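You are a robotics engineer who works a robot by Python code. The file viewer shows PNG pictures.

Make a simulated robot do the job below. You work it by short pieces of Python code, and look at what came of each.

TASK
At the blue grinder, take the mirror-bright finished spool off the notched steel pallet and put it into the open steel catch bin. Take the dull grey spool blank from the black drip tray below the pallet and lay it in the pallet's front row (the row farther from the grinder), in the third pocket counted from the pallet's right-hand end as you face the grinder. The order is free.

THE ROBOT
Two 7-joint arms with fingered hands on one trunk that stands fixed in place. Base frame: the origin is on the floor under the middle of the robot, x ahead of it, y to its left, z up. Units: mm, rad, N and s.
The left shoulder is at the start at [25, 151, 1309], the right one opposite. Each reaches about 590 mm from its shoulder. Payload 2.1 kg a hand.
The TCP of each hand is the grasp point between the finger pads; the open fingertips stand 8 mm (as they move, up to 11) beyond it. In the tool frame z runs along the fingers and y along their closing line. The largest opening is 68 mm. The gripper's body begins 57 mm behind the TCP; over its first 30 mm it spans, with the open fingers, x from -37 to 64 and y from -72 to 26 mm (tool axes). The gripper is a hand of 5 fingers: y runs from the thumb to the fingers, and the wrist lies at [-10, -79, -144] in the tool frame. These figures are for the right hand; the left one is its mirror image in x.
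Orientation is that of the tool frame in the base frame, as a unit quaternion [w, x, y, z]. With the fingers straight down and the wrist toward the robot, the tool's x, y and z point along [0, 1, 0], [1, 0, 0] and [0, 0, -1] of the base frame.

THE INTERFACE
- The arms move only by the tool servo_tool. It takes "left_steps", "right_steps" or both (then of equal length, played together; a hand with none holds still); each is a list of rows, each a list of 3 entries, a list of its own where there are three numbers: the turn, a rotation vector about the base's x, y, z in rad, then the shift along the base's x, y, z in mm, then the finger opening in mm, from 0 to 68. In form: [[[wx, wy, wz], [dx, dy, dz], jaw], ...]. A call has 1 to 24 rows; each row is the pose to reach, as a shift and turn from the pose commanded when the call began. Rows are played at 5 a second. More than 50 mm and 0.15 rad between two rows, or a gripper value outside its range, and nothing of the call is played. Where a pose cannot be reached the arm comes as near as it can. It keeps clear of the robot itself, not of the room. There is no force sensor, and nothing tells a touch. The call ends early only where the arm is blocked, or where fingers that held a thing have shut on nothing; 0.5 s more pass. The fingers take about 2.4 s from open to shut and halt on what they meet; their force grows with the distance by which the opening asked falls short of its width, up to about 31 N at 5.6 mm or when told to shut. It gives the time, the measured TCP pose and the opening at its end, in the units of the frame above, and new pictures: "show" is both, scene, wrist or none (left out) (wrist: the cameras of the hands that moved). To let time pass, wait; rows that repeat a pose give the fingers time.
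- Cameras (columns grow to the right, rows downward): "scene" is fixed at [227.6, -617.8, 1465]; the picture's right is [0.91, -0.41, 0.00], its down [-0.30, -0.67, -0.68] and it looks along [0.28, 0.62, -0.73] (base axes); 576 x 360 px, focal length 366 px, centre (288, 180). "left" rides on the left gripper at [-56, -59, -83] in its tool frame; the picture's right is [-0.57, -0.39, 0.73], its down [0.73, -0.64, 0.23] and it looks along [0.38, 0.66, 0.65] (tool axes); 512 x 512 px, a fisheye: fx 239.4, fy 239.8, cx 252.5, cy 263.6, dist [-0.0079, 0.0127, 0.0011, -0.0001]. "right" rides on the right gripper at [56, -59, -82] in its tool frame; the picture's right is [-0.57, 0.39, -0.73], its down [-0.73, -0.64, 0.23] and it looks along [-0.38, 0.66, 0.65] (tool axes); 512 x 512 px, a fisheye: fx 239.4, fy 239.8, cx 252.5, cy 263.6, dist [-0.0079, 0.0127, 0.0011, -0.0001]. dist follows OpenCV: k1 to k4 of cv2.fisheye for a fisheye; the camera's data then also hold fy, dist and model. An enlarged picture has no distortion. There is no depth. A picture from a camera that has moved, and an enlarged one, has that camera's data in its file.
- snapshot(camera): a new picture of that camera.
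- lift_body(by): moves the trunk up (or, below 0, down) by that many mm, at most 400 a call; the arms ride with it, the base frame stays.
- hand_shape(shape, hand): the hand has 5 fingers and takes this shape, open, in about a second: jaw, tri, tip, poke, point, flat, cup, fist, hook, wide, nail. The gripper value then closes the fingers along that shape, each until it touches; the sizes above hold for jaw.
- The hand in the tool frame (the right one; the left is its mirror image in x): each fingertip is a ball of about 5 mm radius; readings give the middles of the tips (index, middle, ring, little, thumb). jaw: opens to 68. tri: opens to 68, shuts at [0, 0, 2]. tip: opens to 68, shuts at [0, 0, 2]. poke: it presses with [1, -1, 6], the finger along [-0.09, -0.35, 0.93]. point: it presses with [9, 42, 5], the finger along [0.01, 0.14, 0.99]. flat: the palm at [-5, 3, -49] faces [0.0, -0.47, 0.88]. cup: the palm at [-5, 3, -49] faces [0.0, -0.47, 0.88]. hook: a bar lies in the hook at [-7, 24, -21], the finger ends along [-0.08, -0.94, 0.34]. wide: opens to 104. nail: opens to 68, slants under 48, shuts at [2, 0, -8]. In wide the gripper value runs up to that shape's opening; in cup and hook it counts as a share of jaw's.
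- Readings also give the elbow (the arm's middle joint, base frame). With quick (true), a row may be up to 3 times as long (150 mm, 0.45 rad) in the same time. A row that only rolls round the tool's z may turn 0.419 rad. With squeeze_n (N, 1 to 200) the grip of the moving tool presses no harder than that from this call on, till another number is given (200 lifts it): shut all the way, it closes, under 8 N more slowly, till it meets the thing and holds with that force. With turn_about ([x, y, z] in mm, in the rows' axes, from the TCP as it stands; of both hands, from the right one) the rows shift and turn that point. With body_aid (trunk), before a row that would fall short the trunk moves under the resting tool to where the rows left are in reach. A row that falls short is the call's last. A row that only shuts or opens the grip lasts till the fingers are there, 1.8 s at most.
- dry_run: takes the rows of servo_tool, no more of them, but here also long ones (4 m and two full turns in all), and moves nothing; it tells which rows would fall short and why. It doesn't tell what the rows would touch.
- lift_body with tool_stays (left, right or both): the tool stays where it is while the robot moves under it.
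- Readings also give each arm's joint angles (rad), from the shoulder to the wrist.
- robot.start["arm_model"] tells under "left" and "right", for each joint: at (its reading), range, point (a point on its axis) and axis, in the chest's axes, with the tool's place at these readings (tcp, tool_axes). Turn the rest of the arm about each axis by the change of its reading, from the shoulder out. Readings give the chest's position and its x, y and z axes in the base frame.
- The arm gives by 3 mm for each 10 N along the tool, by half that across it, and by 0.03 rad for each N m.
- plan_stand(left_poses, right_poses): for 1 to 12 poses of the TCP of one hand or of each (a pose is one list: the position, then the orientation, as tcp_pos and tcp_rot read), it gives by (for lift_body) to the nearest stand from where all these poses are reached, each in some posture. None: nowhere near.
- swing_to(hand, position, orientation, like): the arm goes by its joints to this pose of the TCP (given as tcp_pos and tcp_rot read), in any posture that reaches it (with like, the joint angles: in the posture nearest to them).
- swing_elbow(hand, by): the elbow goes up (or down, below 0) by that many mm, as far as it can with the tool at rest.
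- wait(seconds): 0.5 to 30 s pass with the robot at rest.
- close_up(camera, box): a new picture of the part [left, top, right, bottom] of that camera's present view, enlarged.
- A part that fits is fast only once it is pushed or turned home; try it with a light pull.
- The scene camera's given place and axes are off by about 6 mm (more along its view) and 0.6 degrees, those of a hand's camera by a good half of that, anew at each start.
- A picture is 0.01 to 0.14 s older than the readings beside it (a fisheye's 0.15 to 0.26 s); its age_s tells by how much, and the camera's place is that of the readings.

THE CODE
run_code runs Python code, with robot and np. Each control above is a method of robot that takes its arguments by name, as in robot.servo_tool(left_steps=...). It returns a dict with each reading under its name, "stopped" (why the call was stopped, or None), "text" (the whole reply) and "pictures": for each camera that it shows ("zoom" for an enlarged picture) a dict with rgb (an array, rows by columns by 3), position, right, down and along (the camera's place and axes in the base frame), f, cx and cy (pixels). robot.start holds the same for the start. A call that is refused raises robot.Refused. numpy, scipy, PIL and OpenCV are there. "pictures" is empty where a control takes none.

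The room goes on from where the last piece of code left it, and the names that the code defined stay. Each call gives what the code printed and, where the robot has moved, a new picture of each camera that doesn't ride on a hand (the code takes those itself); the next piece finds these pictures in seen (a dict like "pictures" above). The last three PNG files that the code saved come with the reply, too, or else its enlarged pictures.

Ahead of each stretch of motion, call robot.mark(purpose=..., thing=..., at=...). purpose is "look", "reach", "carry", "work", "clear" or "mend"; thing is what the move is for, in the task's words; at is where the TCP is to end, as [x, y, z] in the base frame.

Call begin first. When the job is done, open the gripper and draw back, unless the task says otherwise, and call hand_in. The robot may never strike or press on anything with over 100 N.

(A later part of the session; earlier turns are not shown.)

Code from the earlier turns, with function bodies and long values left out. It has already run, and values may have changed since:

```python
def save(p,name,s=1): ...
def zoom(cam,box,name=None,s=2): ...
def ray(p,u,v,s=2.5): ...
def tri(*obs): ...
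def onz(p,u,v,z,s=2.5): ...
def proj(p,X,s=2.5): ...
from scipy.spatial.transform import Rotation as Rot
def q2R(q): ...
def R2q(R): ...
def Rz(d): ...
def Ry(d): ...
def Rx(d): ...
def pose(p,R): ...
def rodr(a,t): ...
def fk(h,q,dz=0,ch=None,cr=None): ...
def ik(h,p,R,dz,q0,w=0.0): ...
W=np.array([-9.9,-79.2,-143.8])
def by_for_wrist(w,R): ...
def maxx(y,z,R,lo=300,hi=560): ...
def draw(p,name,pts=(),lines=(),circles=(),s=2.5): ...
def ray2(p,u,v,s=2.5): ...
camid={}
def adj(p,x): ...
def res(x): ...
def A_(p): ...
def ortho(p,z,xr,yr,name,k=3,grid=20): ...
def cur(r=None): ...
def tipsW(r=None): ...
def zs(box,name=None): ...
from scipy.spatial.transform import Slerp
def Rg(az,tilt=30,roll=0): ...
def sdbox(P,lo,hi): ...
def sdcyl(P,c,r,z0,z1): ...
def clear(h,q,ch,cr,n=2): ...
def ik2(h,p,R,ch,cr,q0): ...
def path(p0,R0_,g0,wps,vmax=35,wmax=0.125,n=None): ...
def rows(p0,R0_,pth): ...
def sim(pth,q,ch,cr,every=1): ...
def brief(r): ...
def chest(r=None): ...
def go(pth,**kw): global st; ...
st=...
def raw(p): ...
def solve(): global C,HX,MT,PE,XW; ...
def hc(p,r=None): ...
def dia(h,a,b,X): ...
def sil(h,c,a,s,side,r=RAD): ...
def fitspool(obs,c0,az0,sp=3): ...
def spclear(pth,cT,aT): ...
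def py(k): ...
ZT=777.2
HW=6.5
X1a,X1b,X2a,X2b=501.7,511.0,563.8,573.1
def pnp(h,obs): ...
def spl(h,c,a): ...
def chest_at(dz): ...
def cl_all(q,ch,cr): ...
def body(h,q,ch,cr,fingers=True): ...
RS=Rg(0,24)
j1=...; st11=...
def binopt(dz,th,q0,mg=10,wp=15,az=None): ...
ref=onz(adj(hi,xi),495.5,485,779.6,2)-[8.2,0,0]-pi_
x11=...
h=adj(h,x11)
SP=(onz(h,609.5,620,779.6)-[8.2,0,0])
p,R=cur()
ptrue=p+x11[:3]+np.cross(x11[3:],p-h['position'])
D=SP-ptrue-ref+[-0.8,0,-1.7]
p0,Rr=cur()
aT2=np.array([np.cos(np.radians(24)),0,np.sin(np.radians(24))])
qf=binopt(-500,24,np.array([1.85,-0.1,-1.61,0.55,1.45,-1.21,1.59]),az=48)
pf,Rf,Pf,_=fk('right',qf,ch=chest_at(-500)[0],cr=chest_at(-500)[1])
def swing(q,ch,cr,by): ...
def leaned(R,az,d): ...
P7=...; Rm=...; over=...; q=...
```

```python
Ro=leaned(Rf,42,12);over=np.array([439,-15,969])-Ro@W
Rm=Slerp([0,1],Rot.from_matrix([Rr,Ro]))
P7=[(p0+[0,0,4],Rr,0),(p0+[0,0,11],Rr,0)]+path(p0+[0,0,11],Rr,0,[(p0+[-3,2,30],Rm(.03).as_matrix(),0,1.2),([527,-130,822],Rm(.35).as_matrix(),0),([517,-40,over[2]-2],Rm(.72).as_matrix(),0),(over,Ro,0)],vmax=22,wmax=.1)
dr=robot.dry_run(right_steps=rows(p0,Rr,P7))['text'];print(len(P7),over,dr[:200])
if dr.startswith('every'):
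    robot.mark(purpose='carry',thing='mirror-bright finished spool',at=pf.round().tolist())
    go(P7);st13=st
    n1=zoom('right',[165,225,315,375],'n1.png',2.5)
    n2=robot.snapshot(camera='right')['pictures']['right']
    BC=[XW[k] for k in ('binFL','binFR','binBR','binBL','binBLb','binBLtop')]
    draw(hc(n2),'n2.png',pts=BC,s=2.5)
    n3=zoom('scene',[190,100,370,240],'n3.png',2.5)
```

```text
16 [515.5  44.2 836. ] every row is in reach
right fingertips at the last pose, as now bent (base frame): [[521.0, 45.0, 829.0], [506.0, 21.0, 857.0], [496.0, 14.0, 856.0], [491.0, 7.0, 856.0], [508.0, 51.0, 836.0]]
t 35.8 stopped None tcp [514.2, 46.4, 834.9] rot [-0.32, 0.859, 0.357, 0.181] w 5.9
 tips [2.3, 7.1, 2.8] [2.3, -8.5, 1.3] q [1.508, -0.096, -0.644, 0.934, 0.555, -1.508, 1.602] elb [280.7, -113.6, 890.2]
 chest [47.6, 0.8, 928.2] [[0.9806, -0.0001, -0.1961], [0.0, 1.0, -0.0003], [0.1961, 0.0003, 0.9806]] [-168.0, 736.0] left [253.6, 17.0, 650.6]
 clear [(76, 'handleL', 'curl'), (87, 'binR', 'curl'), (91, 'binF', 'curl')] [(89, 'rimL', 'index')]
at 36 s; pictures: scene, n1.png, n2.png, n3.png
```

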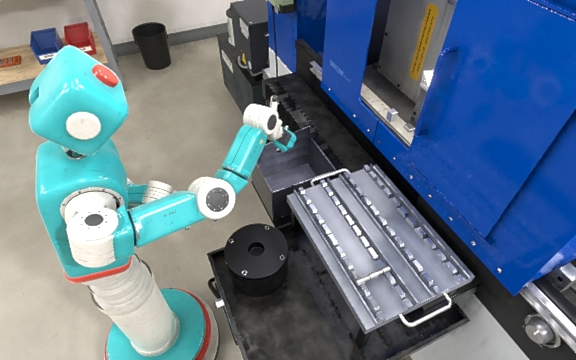

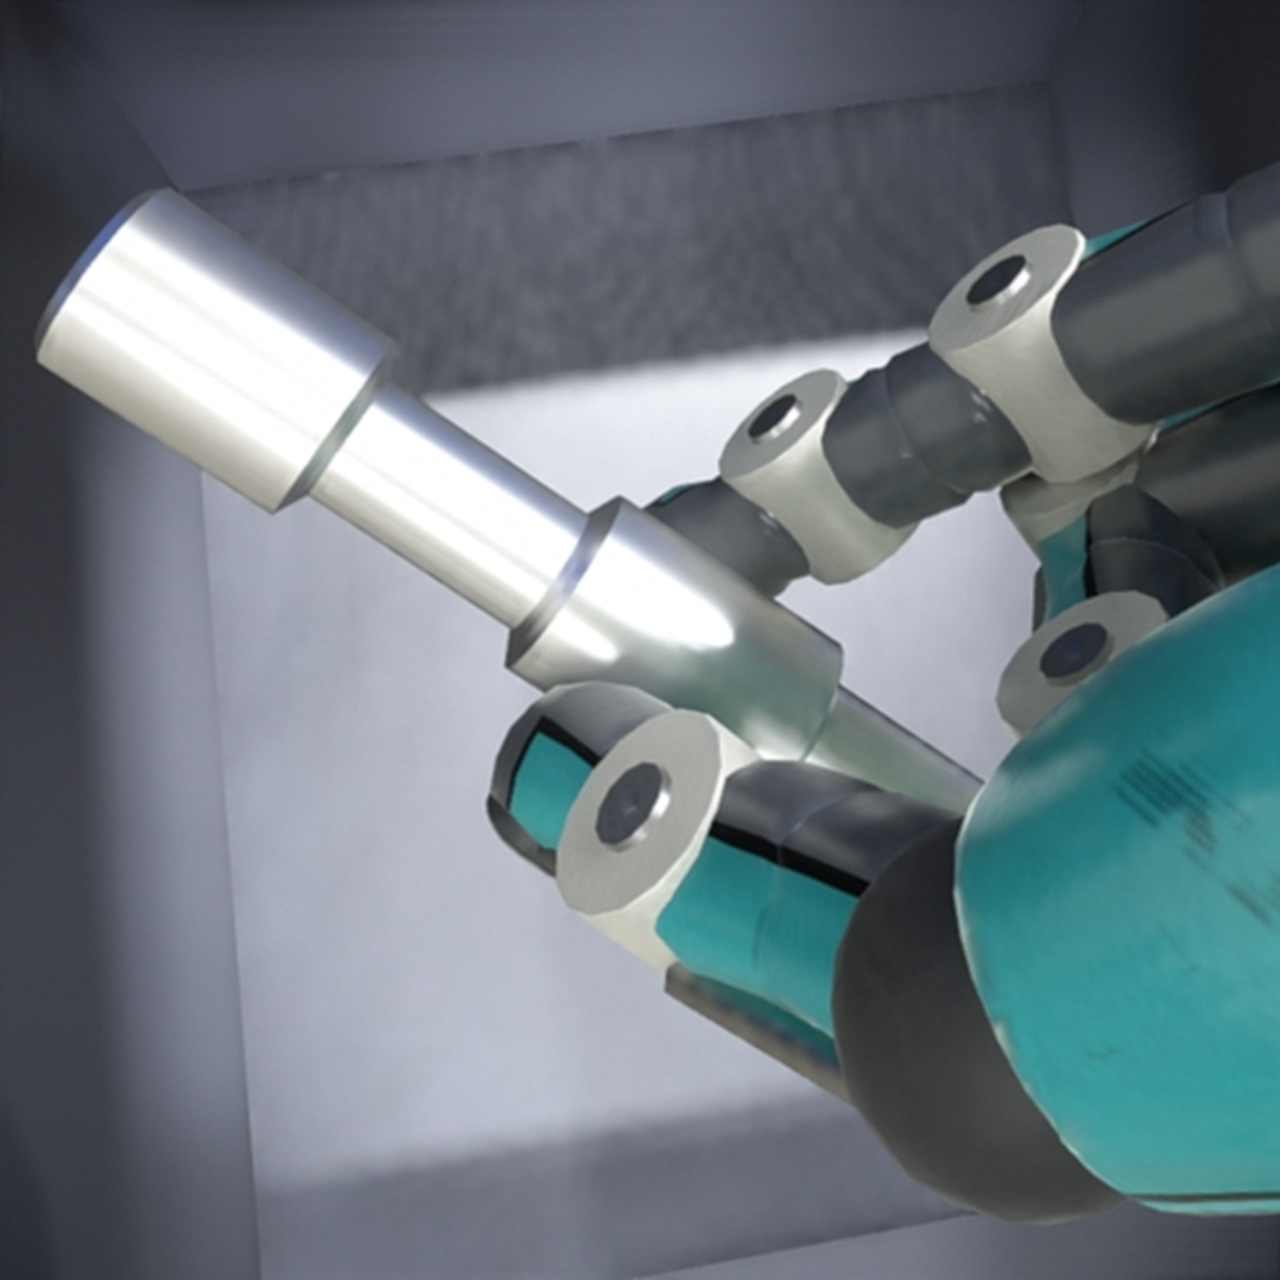

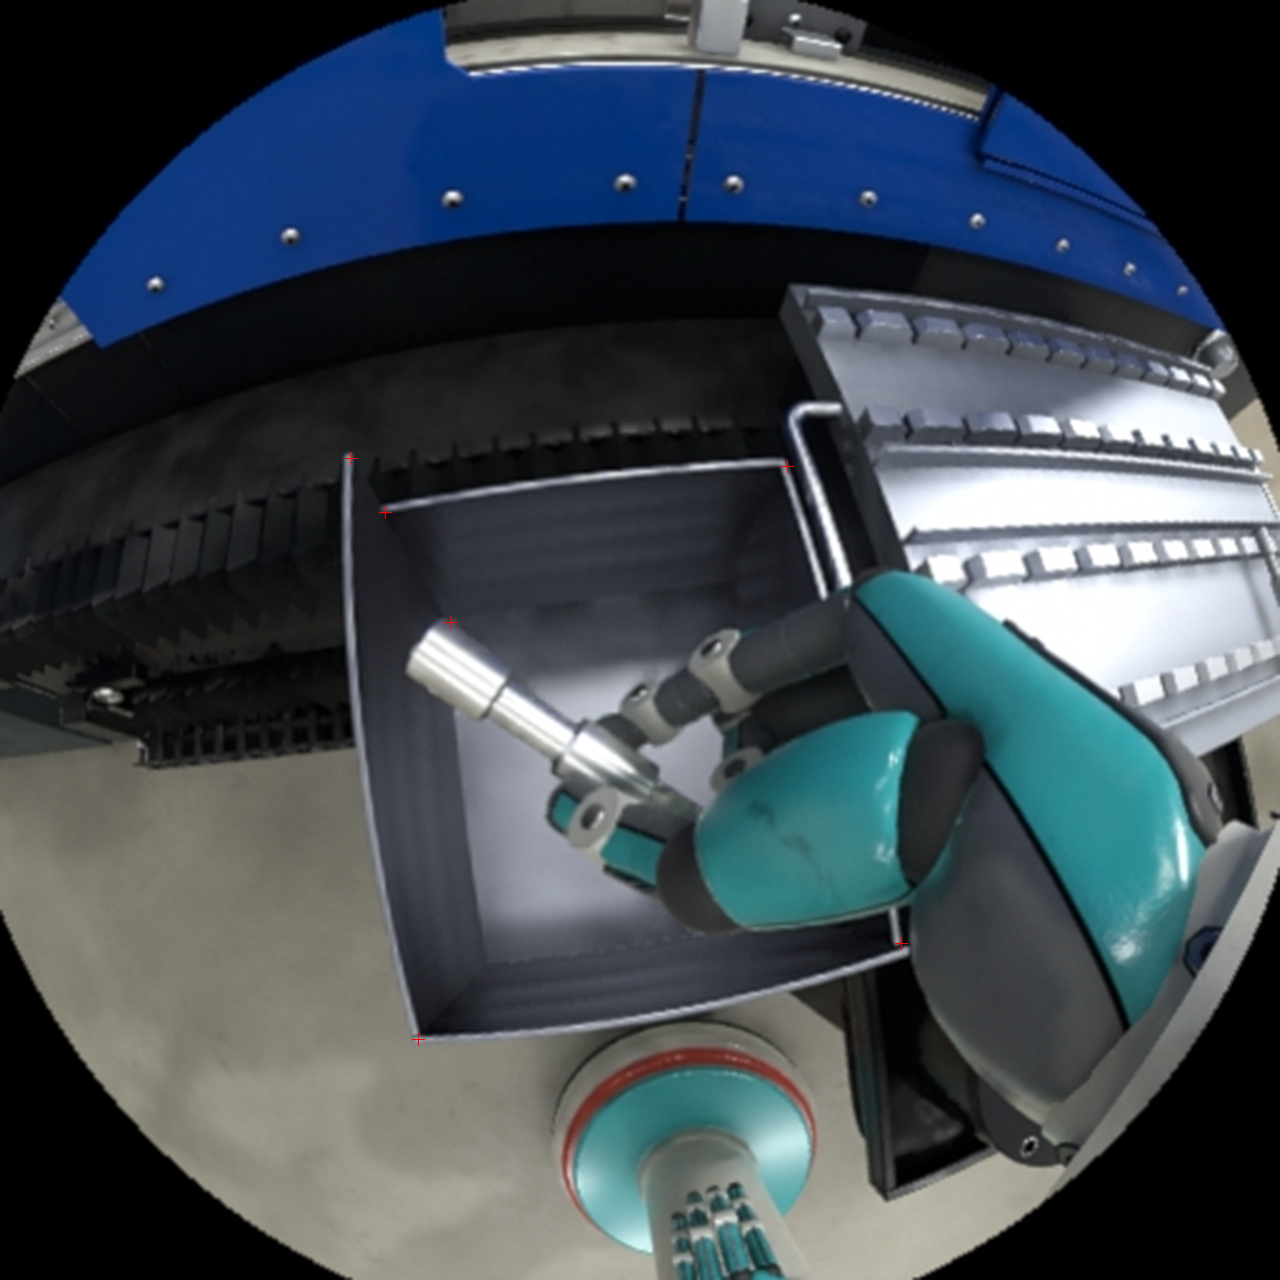

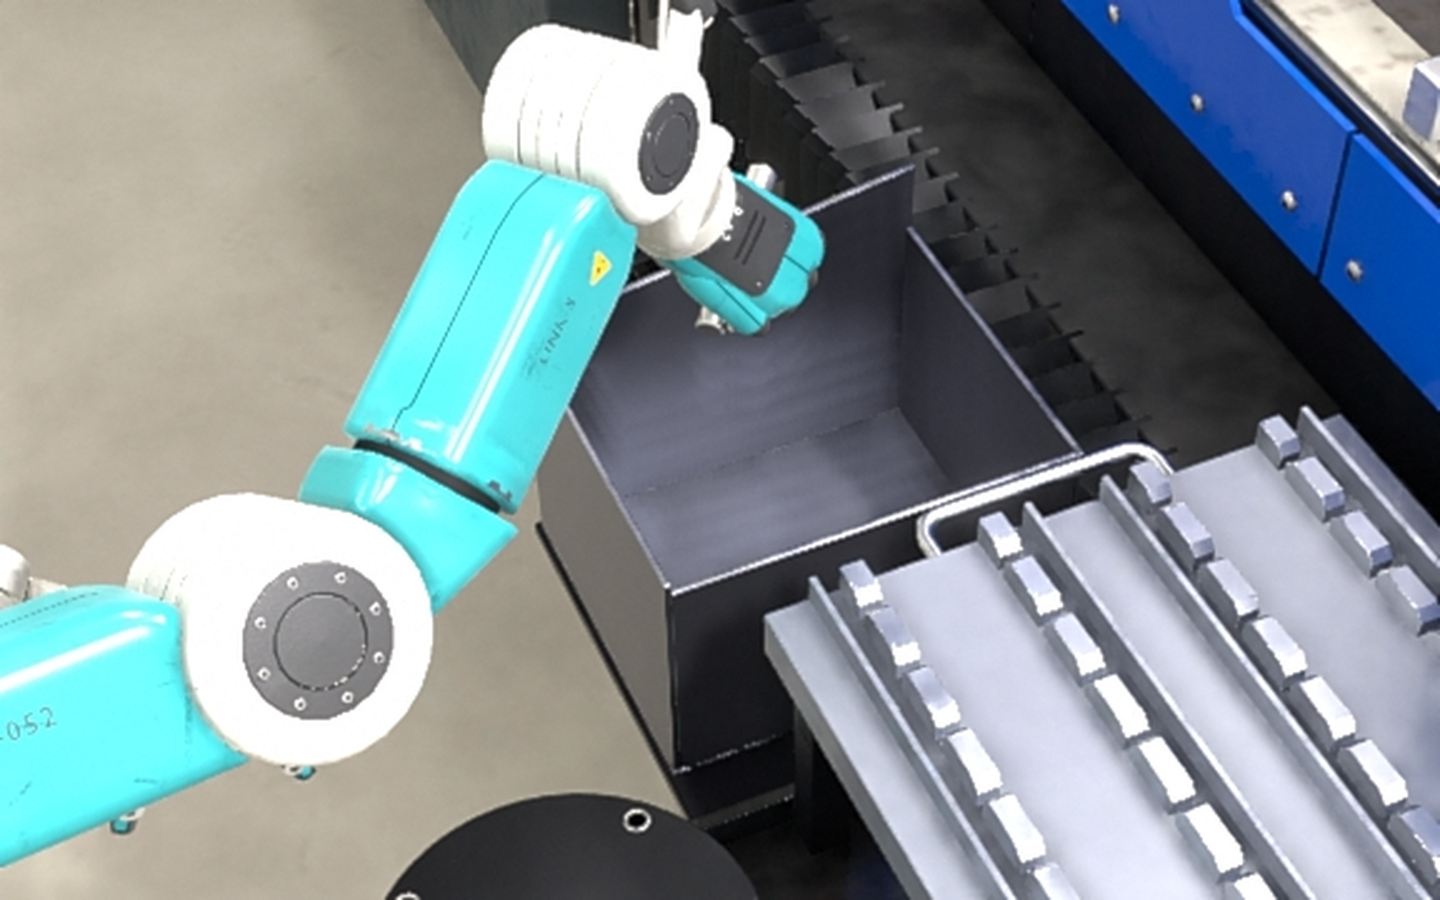

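```python
robot.mark(purpose='carry',thing='mirror-bright finished spool',at=pf.round().tolist())
st=robot.swing_elbow(hand='right',by=64);brief(st)
p,R=cur();q=st['right_joint angles']
for dz in (-440,-470,-500): q=sim([(p+[0,0,dz+380],R,0)],q,*chest_at(dz))
q=sim(path(p+[0,0,-120],R,0,[(pf,Rf,0)],vmax=14),q,*chest_at(-500))
n1=zoom('right',[165,225,315,375],'n1.png',1.5)
```

```text
t 37.2 stopped None tcp [514.5, 46.2, 835.3] rot [-0.32, 0.859, 0.357, 0.181] w 4.9
 tips [2.3, 7.1, 2.8] [1.8, -9.1, 2.0] q [1.887, 0.099, -1.59, 0.942, 1.408, -1.114, 1.874] elb [280.4, -145.3, 954.2]
 chest [47.5, 0.5, 930.4] [[0.981, 0.0, -0.1941], [0.0, 1.0, -0.0002], [0.1941, 0.0002, 0.981]] [-168.0, 736.0] left [253.4, 16.9, 650.5]
 clear [(76, 'handleL', 'curl'), (87, 'binR', 'curl'), (91, 'binF', 'curl')] [(89, 'rimL', 'index')]
0 [514.5  46.2 775.3] e0.0 [1.94, 0.13, -1.59, 1.02, 1.39, -1.13, 1.92] elb [ 292. -154.  892.] d391 [(40, 'binR', 'curl'), (48, 'handleL', 'palm')]
0 [514.5  46.2 745.3] e0.0 [1.96, 0.16, -1.58, 1.08, 1.38, -1.14, 1.96] elb [ 297. -159.  862.] d387 [(26, 'binR', 'palm'), (34, 'binF', 'palm')]
0 [514.5  46.2 715.3] e0.0 [1.99, 0.18, -1.58, 1.13, 1.36, -1.15, 1.99] elb [ 302. -163.  832.] d382 [(17, 'binF', 'palm'), (22, 'binR', 'palm')]
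0 [515.7  45.4 709.5] e0.0 [1.98, 0.16, -1.59, 1.1, 1.37, -1.15, 1.97] elb [ 302. -160.  830.] d385 [(18, 'binF', 'palm'), (22, 'binR', 'palm')]
1 [518.2  43.8 697.8] e0.0 [1.96, 0.13, -1.6, 1.04, 1.38, -1.16, 1.93] elb [ 303. -154.  825.] d390 [(16, 'binF', 'cuff'), (21, 'binR', 'palm')]
2 [520.7  42.2 686.2] e0.0 [1.94, 0.1, -1.61, 0.97, 1.39, -1.16, 1.89] elb [ 303. -147.  820.] d396 [(11, 'binF', 'j7'), (20, 'binR', 'palm')]
3 [523.2  40.6 674.5] e0.0 [1.92, 0.06, -1.61, 0.88, 1.41, -1.17, 1.83] elb [ 304. -138.  815.] d402 [(7, 'binF', 'j7'), (16, 'binR', 'j7')]
4 [525.7  39.  662.9] e0.0 [1.89, 0.01, -1.62, 0.78, 1.42, -1.18, 1.77] elb [ 303. -127.  810.] d408 [(7, 'binF', 'j7'), (11, 'binR', 'j7')]
5 [528.2  37.4 651.2] e0.0 [1.87, -0.05, -1.62, 0.65, 1.44, -1.18, 1.69] elb [ 301. -114.  804.] d414 [(8, 'binF', 'j7'), (10, 'binR', 'j7')]
6 [529.4  36.6 645.4] e0.0 [1.85, -0.09, -1.62, 0.56, 1.44, -1.18, 1.64] elb [ 299. -105.  801.] d418 [(8, 'binF', 'fore'), (9, 'binR', 'fore')]
at 37 s; pictures: scene, n1.png
```

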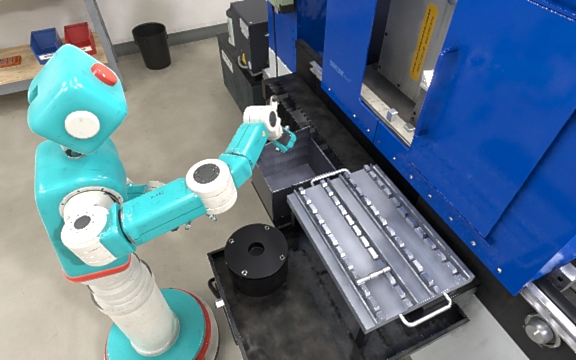

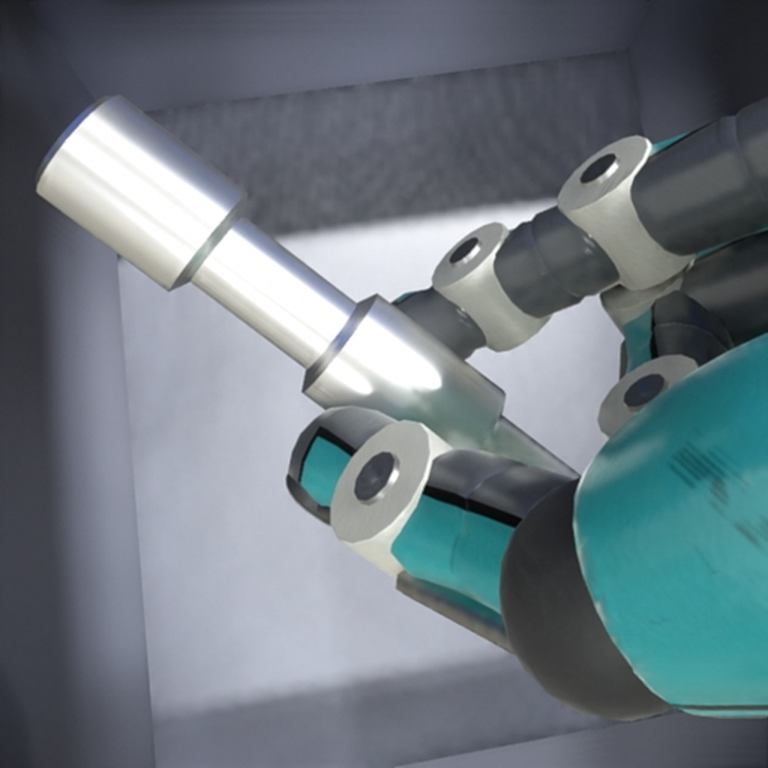

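```python
st=robot.lift_body(by=-120);brief(st);st14=st
n1=zoom('right',[150,205,320,375],'n1.png',2)
n2=robot.snapshot(camera='right')['pictures']['right'];draw(hc(n2),'n2.png',pts=BC,s=2)
n3=zoom('scene',[190,110,350,250]);camid[id(n3)]='S';save(n3,'n3.png',2.5)
```

```text
t 39.4 stopped the arm was blocked; the commanded pose is now the measured one tcp [514.0, 43.9, 718.1] rot [-0.319, 0.859, 0.358, 0.18] w 4.9
 tips [2.3, 7.1, 2.8] [1.8, -9.1, 2.0] q [1.637, 0.079, -0.934, 1.168, 0.81, -1.496, 1.824] elb [300.8, -149.0, 776.6]
 chest [69.6, -0.7, 816.3] [[0.957, 0.0, -0.2901], [-0.0001, 1.0, -0.0004], [0.2901, 0.0004, 0.957]] [-54.0, 850.0] left [254.2, 17.6, 531.7]
 clear [(-8, 'drum', 'elbow'), (19, 'binF', 'palm'), (21, 'binR', 'palm')] [(49, 'rimF', 'cam')]
at 39 s; pictures: scene, n1.png, n2.png, n3.png
```

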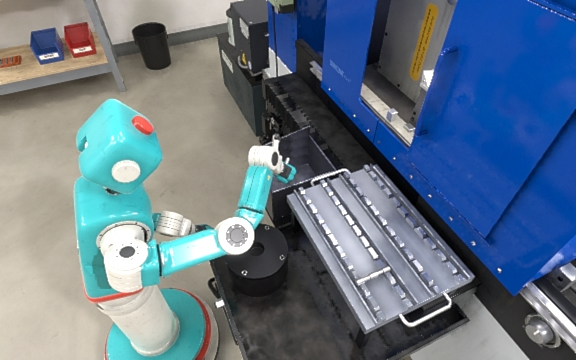

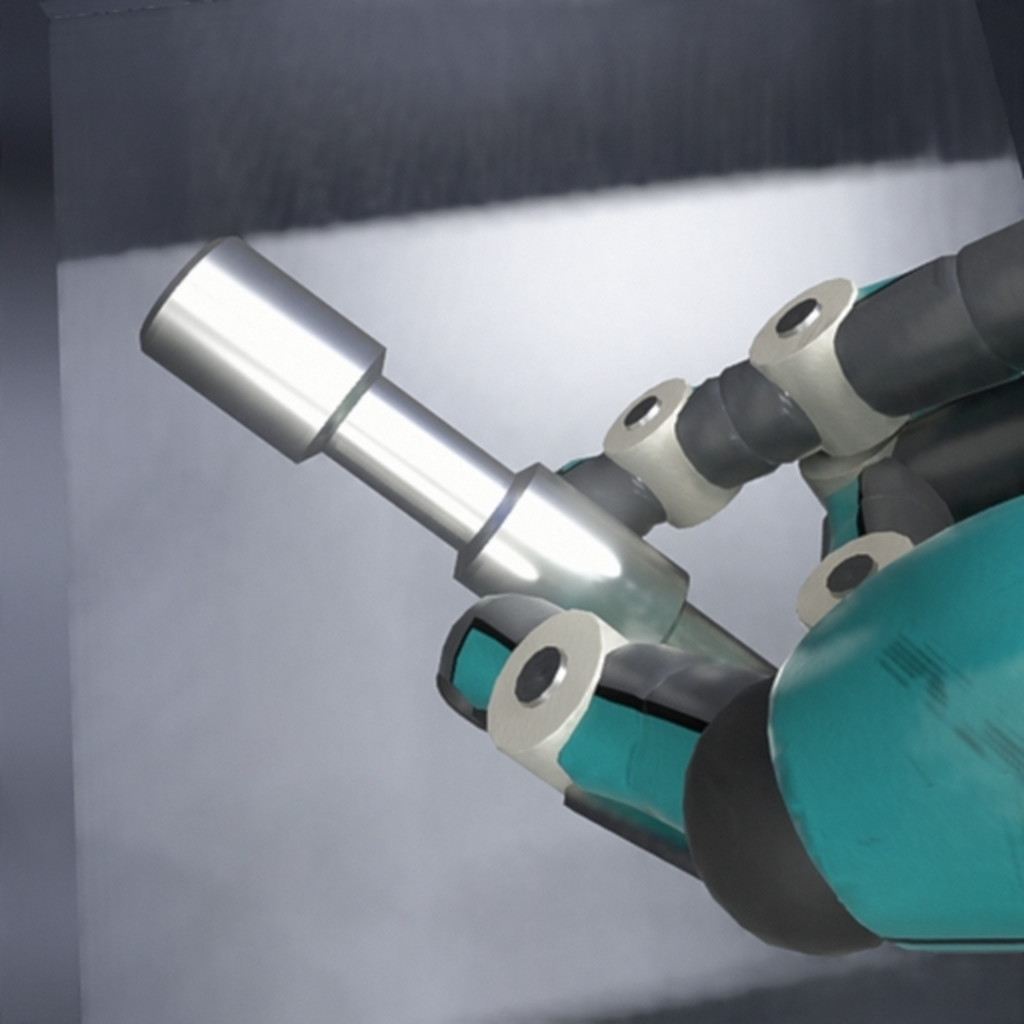

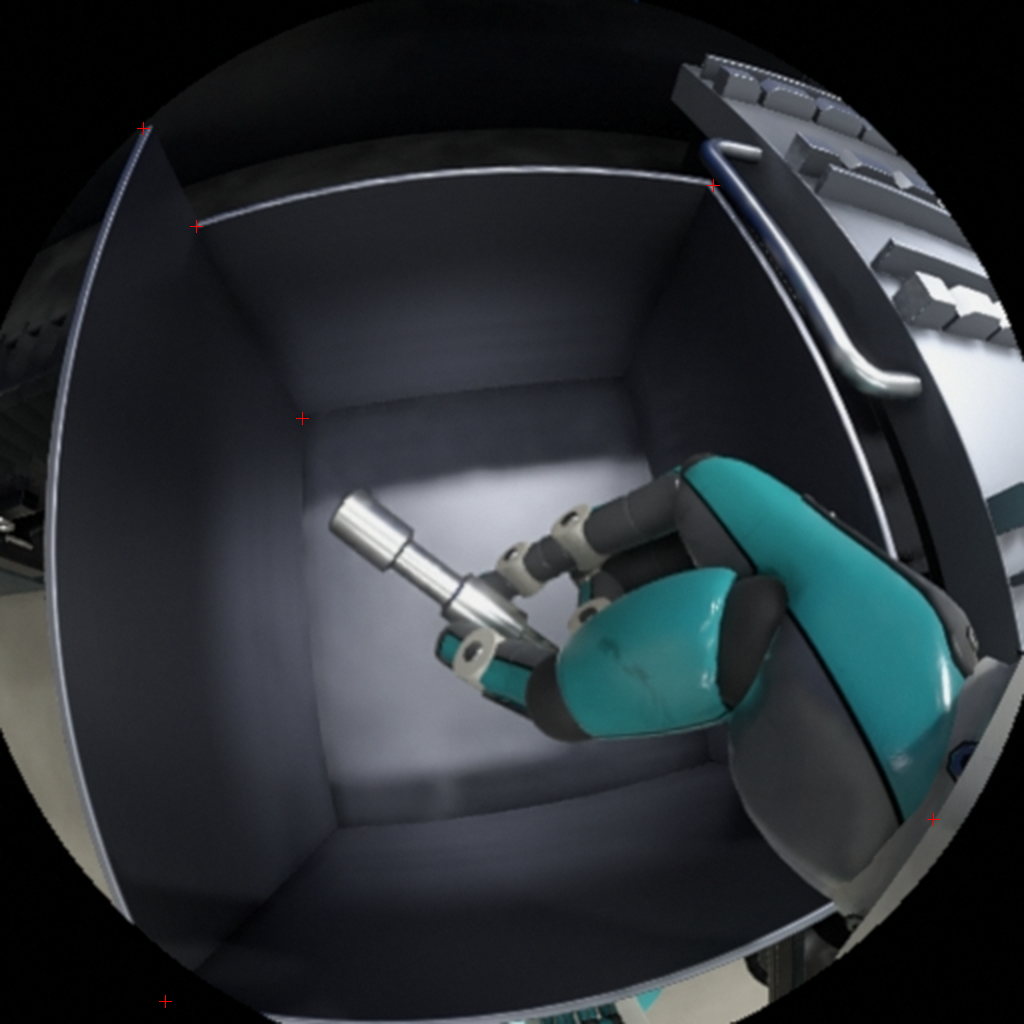

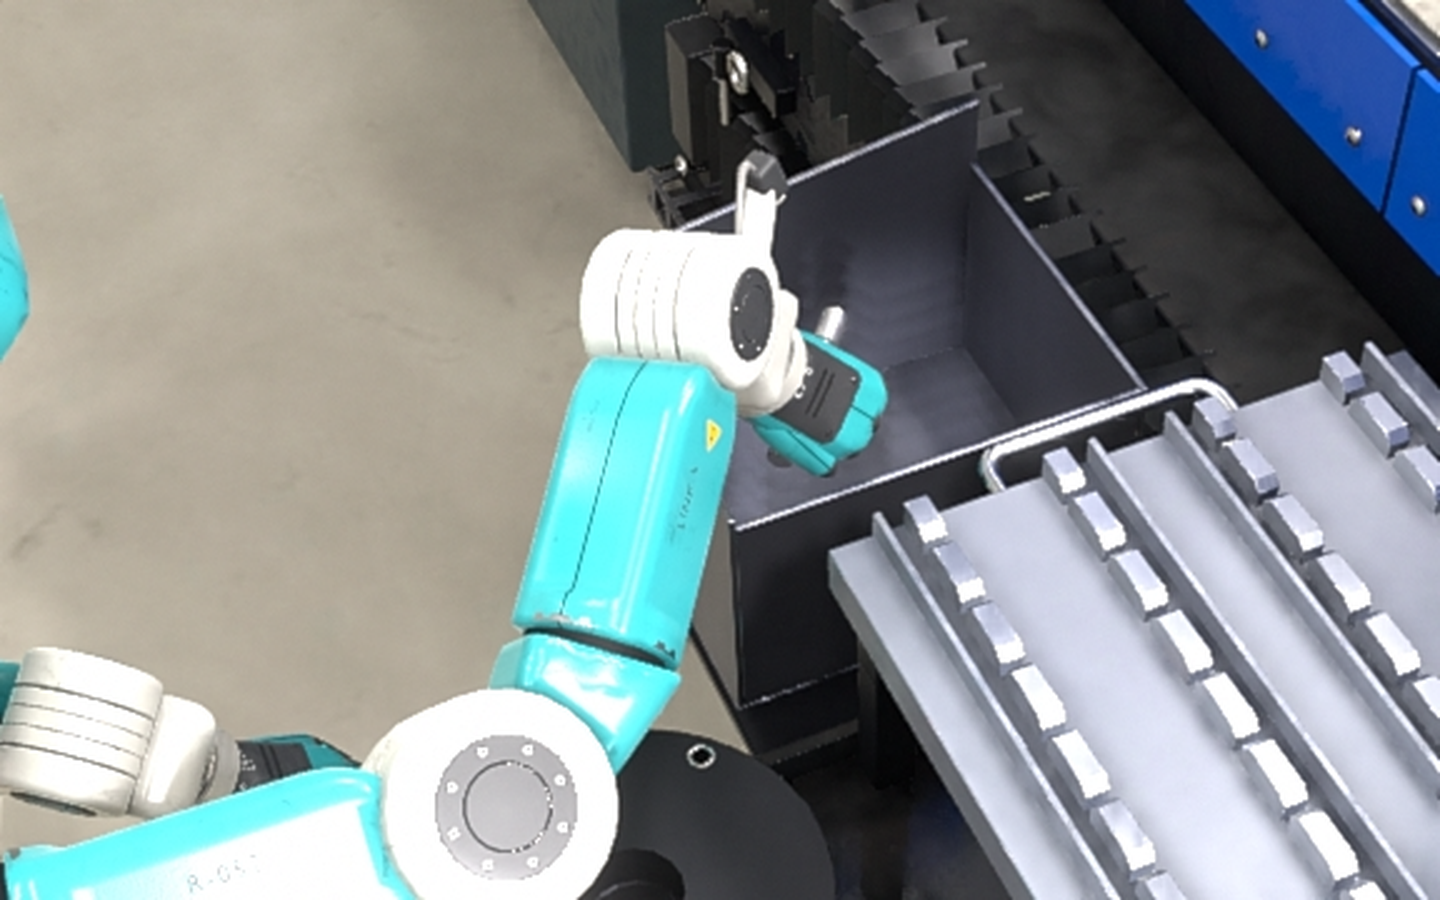

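```python
robot.mark(purpose='mend',thing='mirror-bright finished spool',at=cur()[0].round().tolist())
txt=st['text']
st=robot.swing_elbow(hand='right',by=65);brief(st);st15=st
print(txt[:200])
n1=zoom('right',[150,205,320,375],'n1.png',2)
n3=zoom('scene',[200,210,328,310]);camid[id(n3)]='S';draw(A_(n3),'n3.png',pts=[XW['drum%d'%i] for i in (1,2,3,4)])
```

```text
t 40.5 stopped None tcp [514.2, 43.5, 718.2] rot [-0.319, 0.859, 0.357, 0.182] w 4.9
 tips [2.3, 7.1, 2.8] [1.8, -9.1, 2.0] q [2.012, 0.192, -1.621, 1.171, 1.374, -1.122, 2.025] elb [301.9, -167.6, 841.2]
 chest [69.7, -0.9, 816.2] [[0.9569, 0.0, -0.2903], [0.0, 1.0, -0.0001], [0.2903, 0.0001, 0.9569]] [-54.0, 850.0] left [254.1, 17.2, 531.8]
 clear [(19, 'binF', 'palm'), (22, 'binR', 'palm'), (45, 'handleL', 'palm')] [(49, 'rimF', 'cam')]
time_s: 39.4
left_tcp_pos: [254.2, 17.6, 531.7]
left_tcp_rot: [-0.001, 0.707, 0.707, -0.002]
left_grip_width: 67.8
left_shape: jaw
left_fingertips: [[-4.2, 38.2, 1.5], [7.3, 38.6, 3.2], [17.4, 39.4, 0
at 41 s; pictures: scene, n1.png, n3.png
```

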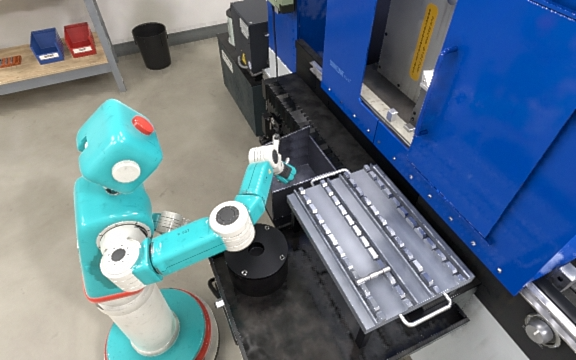

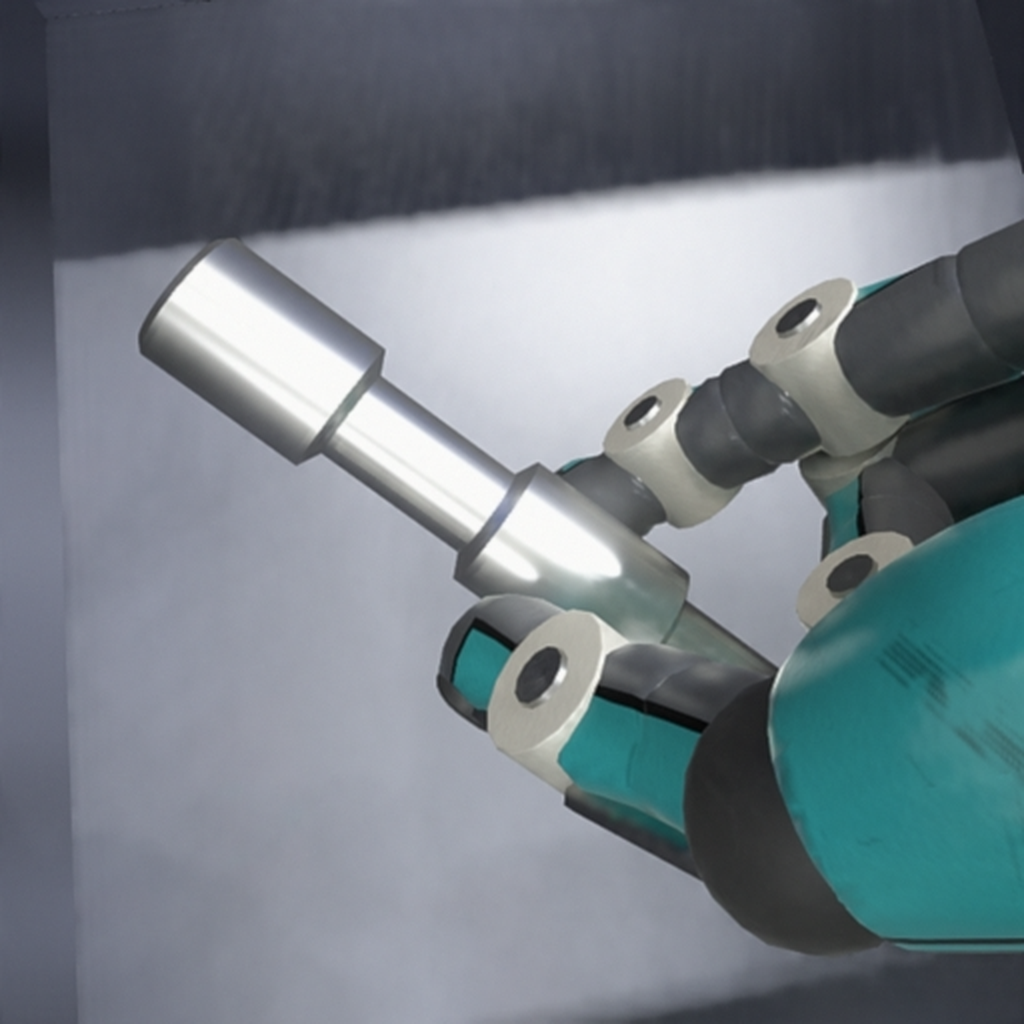

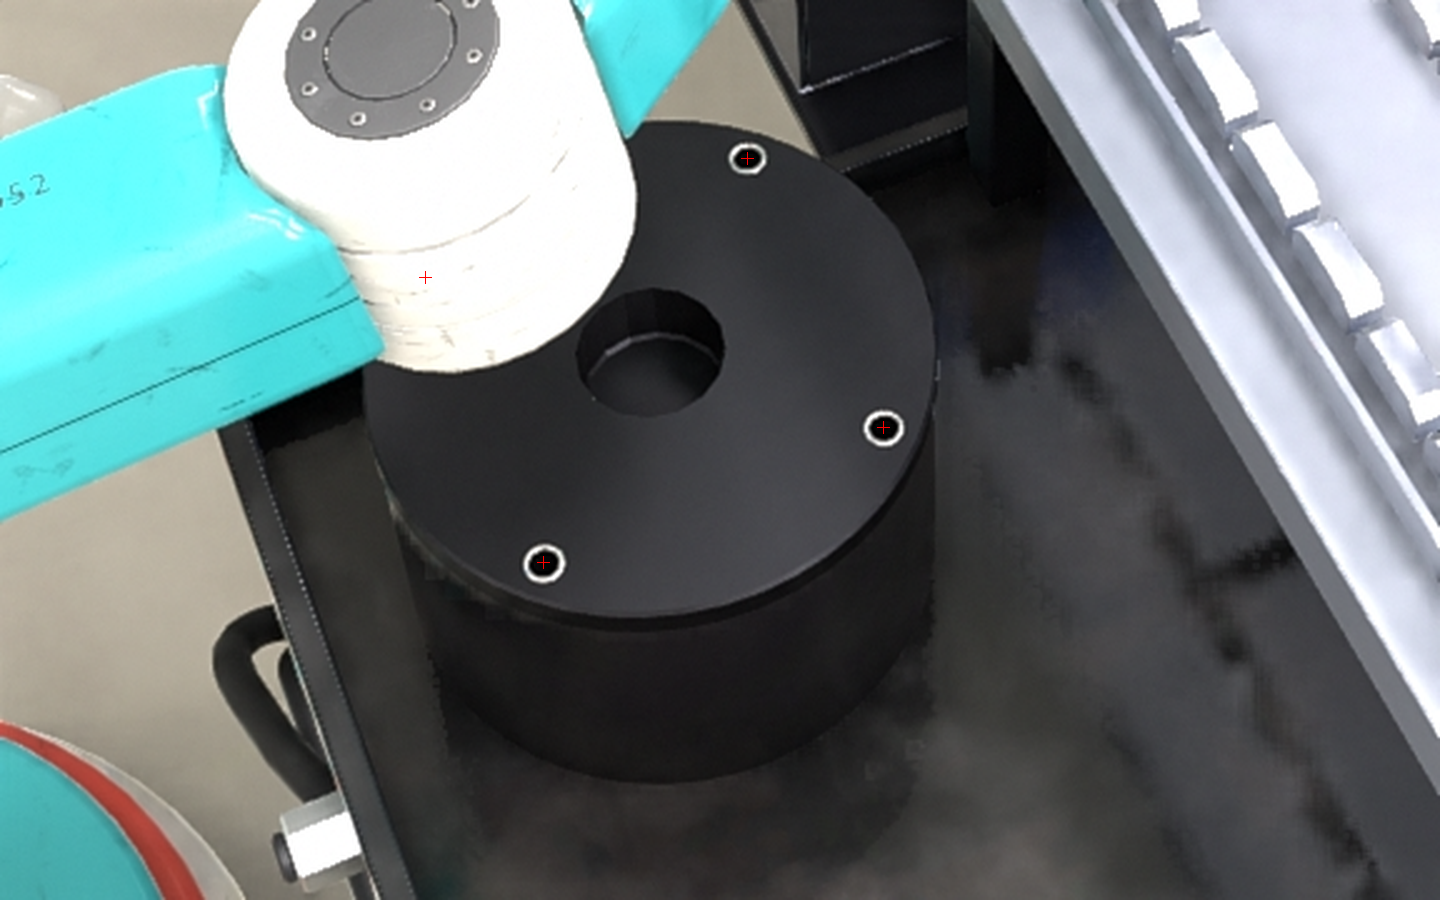

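```python
ch,cr=chest();qn=np.array(st['right_joint angles'])
pk_,Rk_,Pk,_=fk('right',qn,ch=ch,cr=cr);print('fk-read',pk_-cur()[0],'shoulder',Pk[1],'wrist',Pk[5],'elb',Pk[3],st['right_elbow'])
def ikj3(p,R,j3,q0):
    q=np.array(q0,float);idx=[0,1,3,4,5,6];j0=q[2]
    for jj in np.linspace(j0,j3,max(2,int(abs(j3-j0)/.15)+2)):
        q[4]-=(jj-q[2]);q[2]=jj
        for _ in range(12):
            pp,RR,P,A=fk('right',q,ch=ch,cr=cr);e=np.r_[p-pp,200*Rot.from_matrix(R@RR.T).as_rotvec()]
            if np.linalg.norm(e)<.1: break
            J=np.vstack([np.cross(A,pp-P).T,200*A.T])[:,idx];dq=np.linalg.solve(J.T@J+9*np.eye(6),J.T@e);q[idx]+=dq*min(1,.25/np.abs(dq).max())
    return q,np.linalg.norm(e)
def worst(p,R,verbose=True):
    q=qn.copy();out=[]
    for j3 in (-1.6,-1.25,-.9,-.55,-.25):
        q,e=ikj3(p,R,j3,q);cl=clear('right',q,ch,cr,20)
        out.append((j3,[c[0] for c in cl if c[1]=='drum'][0],[(c[0],c[1][3:],c[2]) for c in cl if c[1].startswith('bin')][0]))
    print(p,'wr',p+R@W,'el %.2f e%.1f'%(q[3],e),out)
h=hc(n1)
RAD=5.8
c,a=fitspool([(h,24.1,1,384*1.25,352*1.25),(h,24.1,1,297*1.25,465*1.25),(h,8.2,1,539*1.25,463*1.25),(h,8.2,1,454*1.25,577*1.25),(h,-8.2,1,690*1.25,578*1.25),(h,38.9,1,236*1.25,239*1.25),(h,38.9,1,141*1.25,353*1.25)],cur()[0]+[0,0,2],48)
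p,R=cur();cT=R.T@(c-p);aT=R.T@a;print(cT,aT.round(3).tolist(),np.degrees(np.arcsin((R@aT2)[2])))
for wr,lean in (([478,-2,812],-4),([479,0,806],-4),([479,0,800],-2),([476,6,806],-4),([476,6,812],-8)):
    Rq=leaned(Rf,48,lean);pq=np.array(wr)-Rq@W;worst(pq,Rq);print('   spool z',(pq+Rq@cT)[2].round(1),'ends',[(pq+Rq@(cT+s*aT2))[2].round(1) for s in (39,-39)])
```

```text
fk-read [-0.1  2.4  2.5] shoulder [  86.9 -150.1  811.4] wrist [437.3 -13.9 853.3] elb [ 304.  -166.9  842.4] [301.9, -167.6, 841.2]
centre [516.9  45.5 722.2] az 46.7 pitch 15.0 res [ 2. -4. -2.  0. -1.  0. -1.  3.  0. -2.  1. -1.  1.  2.]
[ 5.  -0.7 -1.4] [0.939, -0.006, 0.345] 11.336881152082281
[525.3  29.4 657.6] wr [478.  -2. 812.] el 0.55 e0.0 [(-1.6, 38, (12, 'R', 'j7')), (-1.25, 19, (12, 'R', 'j7')), (-0.9, 7, (12, 'R', 'j7')), (-0.55, 9, (10, 'F', 'fore')), (-0.25, 10, (9, 'F', 'fore'))]
   spool z 660.6 ends [np.float64(657.3), np.float64(663.8)]
[526.3  31.4 651.6] wr [479.   0. 806.] el 0.49 e0.0 [(-1.6, 34, (11, 'R', 'j7')), (-1.25, 17, (11, 'R', 'j7')), (-0.9, 11, (9, 'F', 'fore')), (-0.55, 11, (6, 'F', 'fore')), (-0.25, 12, (5, 'F', 'fore'))]
   spool z 654.6 ends [np.float64(651.3), np.float64(657.8)]
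[529.9  35.4 647.7] wr [479.   0. 800.] el 0.48 e0.0 [(-1.6, 30, (12, 'F', 'fore')), (-1.25, 14, (8, 'F', 'fore')), (-0.9, 9, (4, 'F', 'fore')), (-0.55, 7, (1, 'F', 'fore')), (-0.25, 9, (0, 'F', 'fore'))]
   spool z 650.7 ends [np.float64(648.9), np.float64(652.6)]
[523.3  37.4 651.6] wr [476.   6. 806.] el 0.51 e0.0 [(-1.6, 34, (12, 'F', 'j7')), (-1.25, 17, (12, 'F', 'j7')), (-0.9, 11, (9, 'F', 'fore')), (-0.55, 10, (6, 'F', 'fore')), (-0.25, 13, (5, 'F', 'fore'))]
   spool z 654.6 ends [np.float64(651.3), np.float64(657.8)]
[516.   29.3 654.2] wr [476.   6. 812.] el 0.51 e0.0 [(-1.6, 38, (12, 'F', 'j7')), (-1.25, 20, (12, 'F', 'j7')), (-0.9, 13, (12, 'F', 'j7')), (-0.55, 14, (11, 'F', 'fore')), (-0.25, 16, (11, 'F', 'fore'))]
   spool z 656.8 ends [np.float64(650.9), np.float64(662.7)]
at 41 s; pictures: none, as the robot has not moved
```

```python
p0,Rr=cur();w0=p0+Rr@W
Rq=leaned(Rf,48,-9);Rm=Slerp([0,1],Rot.from_matrix([Rr,Rq]))
WP=[([450,-9,852],.25),([465,-1,847],.55),([473,3,834],.8),([476,4,819],.95),([476.5,4,809],1)]
P8=[(np.array(w)-Rm(t).as_matrix()@W,Rm(t).as_matrix(),0) for w,t in WP]
for p,R,g in P8: worst(p,R)
print(spclear(P8,cT,aT2),[(p+R@(cT+s*aT2))[2].round(1) for s in (39,0,-39)])
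print(robot.dry_run(right_steps=rows(p0,Rr,P8))['text'])
```

```text
[517.7  41.6 710.9] wr [450.  -9. 852.] el 1.02 e0.0 [(-1.6, 60, (20, 'R', 'palm')), (-1.25, 27, (20, 'R', 'palm')), (-0.9, -3, (20, 'R', 'palm')), (-0.55, -11, (20, 'R', 'palm')), (-0.25, -13, (20, 'R', 'palm'))]
[521.3  38.3 697.6] wr [465.  -1. 847.] el 0.78 e0.0 [(-1.6, 56, (19, 'R', 'palm')), (-1.25, 31, (19, 'R', 'palm')), (-0.9, 9, (19, 'R', 'palm')), (-0.55, 9, (19, 'R', 'palm')), (-0.25, 9, (19, 'R', 'palm'))]
[519.4  32.4 679. ] wr [473.   3. 834.] el 0.61 e0.0 [(-1.6, 49, (16, 'R', 'palm')), (-1.25, 29, (16, 'R', 'palm')), (-0.9, 14, (16, 'R', 'palm')), (-0.55, 18, (16, 'R', 'palm')), (-0.25, 18, (16, 'R', 'palm'))]
[516.2  27.3 661.2] wr [476.   4. 819.] el 0.53 e0.0 [(-1.6, 42, (12, 'R', 'palm')), (-1.25, 23, (12, 'R', 'palm')), (-0.9, 13, (12, 'R', 'palm')), (-0.55, 16, (12, 'R', 'palm')), (-0.25, 17, (12, 'R', 'palm'))]
[514.6  25.3 650.4] wr [476.5   4.  809. ] el 0.52 e0.0 [(-1.6, 36, (11, 'F', 'j7')), (-1.25, 18, (11, 'F', 'j7')), (-0.9, 10, (11, 'F', 'fore')), (-0.55, 11, (9, 'F', 'fore')), (-0.25, 13, (8, 'F', 'fore'))]
[39, 42, 36, 16, 4] [np.float64(646.4), np.float64(653.0), np.float64(659.6)]
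every row is in reach
right fingertips at the last pose, as now bent (base frame): [[521.0, 25.0, 644.0], [515.0, 7.0, 684.0], [507.0, -1.0, 685.0], [500.0, -7.0, 688.0], [511.0, 35.0, 652.0]]
at 41 s; pictures: scene
```

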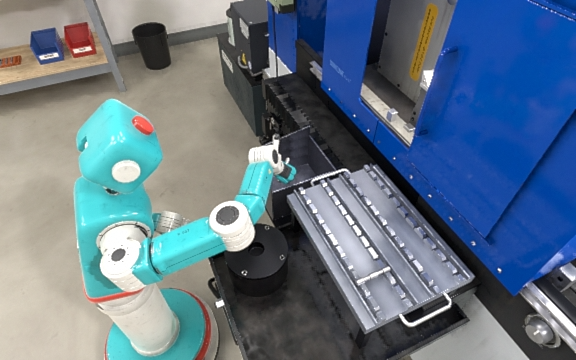

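```python
WP=[([458,-4,853],.36),([468,1,846],.62),([474,3,833],.82),([476,4,819],.95),([476.5,4,809],1)]
P8=[(np.array(w)-Rm(t).as_matrix()@W,Rm(t).as_matrix(),0) for w,t in WP]
robot.mark(purpose='carry',thing='mirror-bright finished spool',at=P8[-1][0].round().tolist())
go(P8);st16=st
n1=zoom('right',[150,205,320,375],'n1.png',2)
n2=robot.snapshot(camera='right')['pictures']['right'];draw(hc(n2),'n2.png',pts=BC[2:],s=2)
n3=zoom('scene',[215,115,335,235]);camid[id(n3)]='S';save(n3,'n3.png',2.5)
```

```text
t 42.0 stopped None tcp [517.1, 28.3, 649.6] rot [-0.25, 0.909, 0.334, 0.02] w 4.9
 tips [2.3, 7.1, 2.8] [1.8, -9.1, 2.0] q [1.88, -0.182, -1.639, 0.415, 1.471, -1.344, 1.553] elb [293.3, -90.5, 812.9]
 chest [70.0, -0.6, 816.1] [[0.9568, -0.0001, -0.2906], [0.0, 1.0, -0.0005], [0.2906, 0.0005, 0.9568]] [-54.0, 850.0] left [254.2, 17.4, 531.6]
 clear [(13, 'binR', 'palm'), (14, 'binF', 'j7'), (19, 'binFl', 'index')] [(49, 'rimF', 'cam')]
at 42 s; pictures: scene, n1.png, n2.png, n3.png
```

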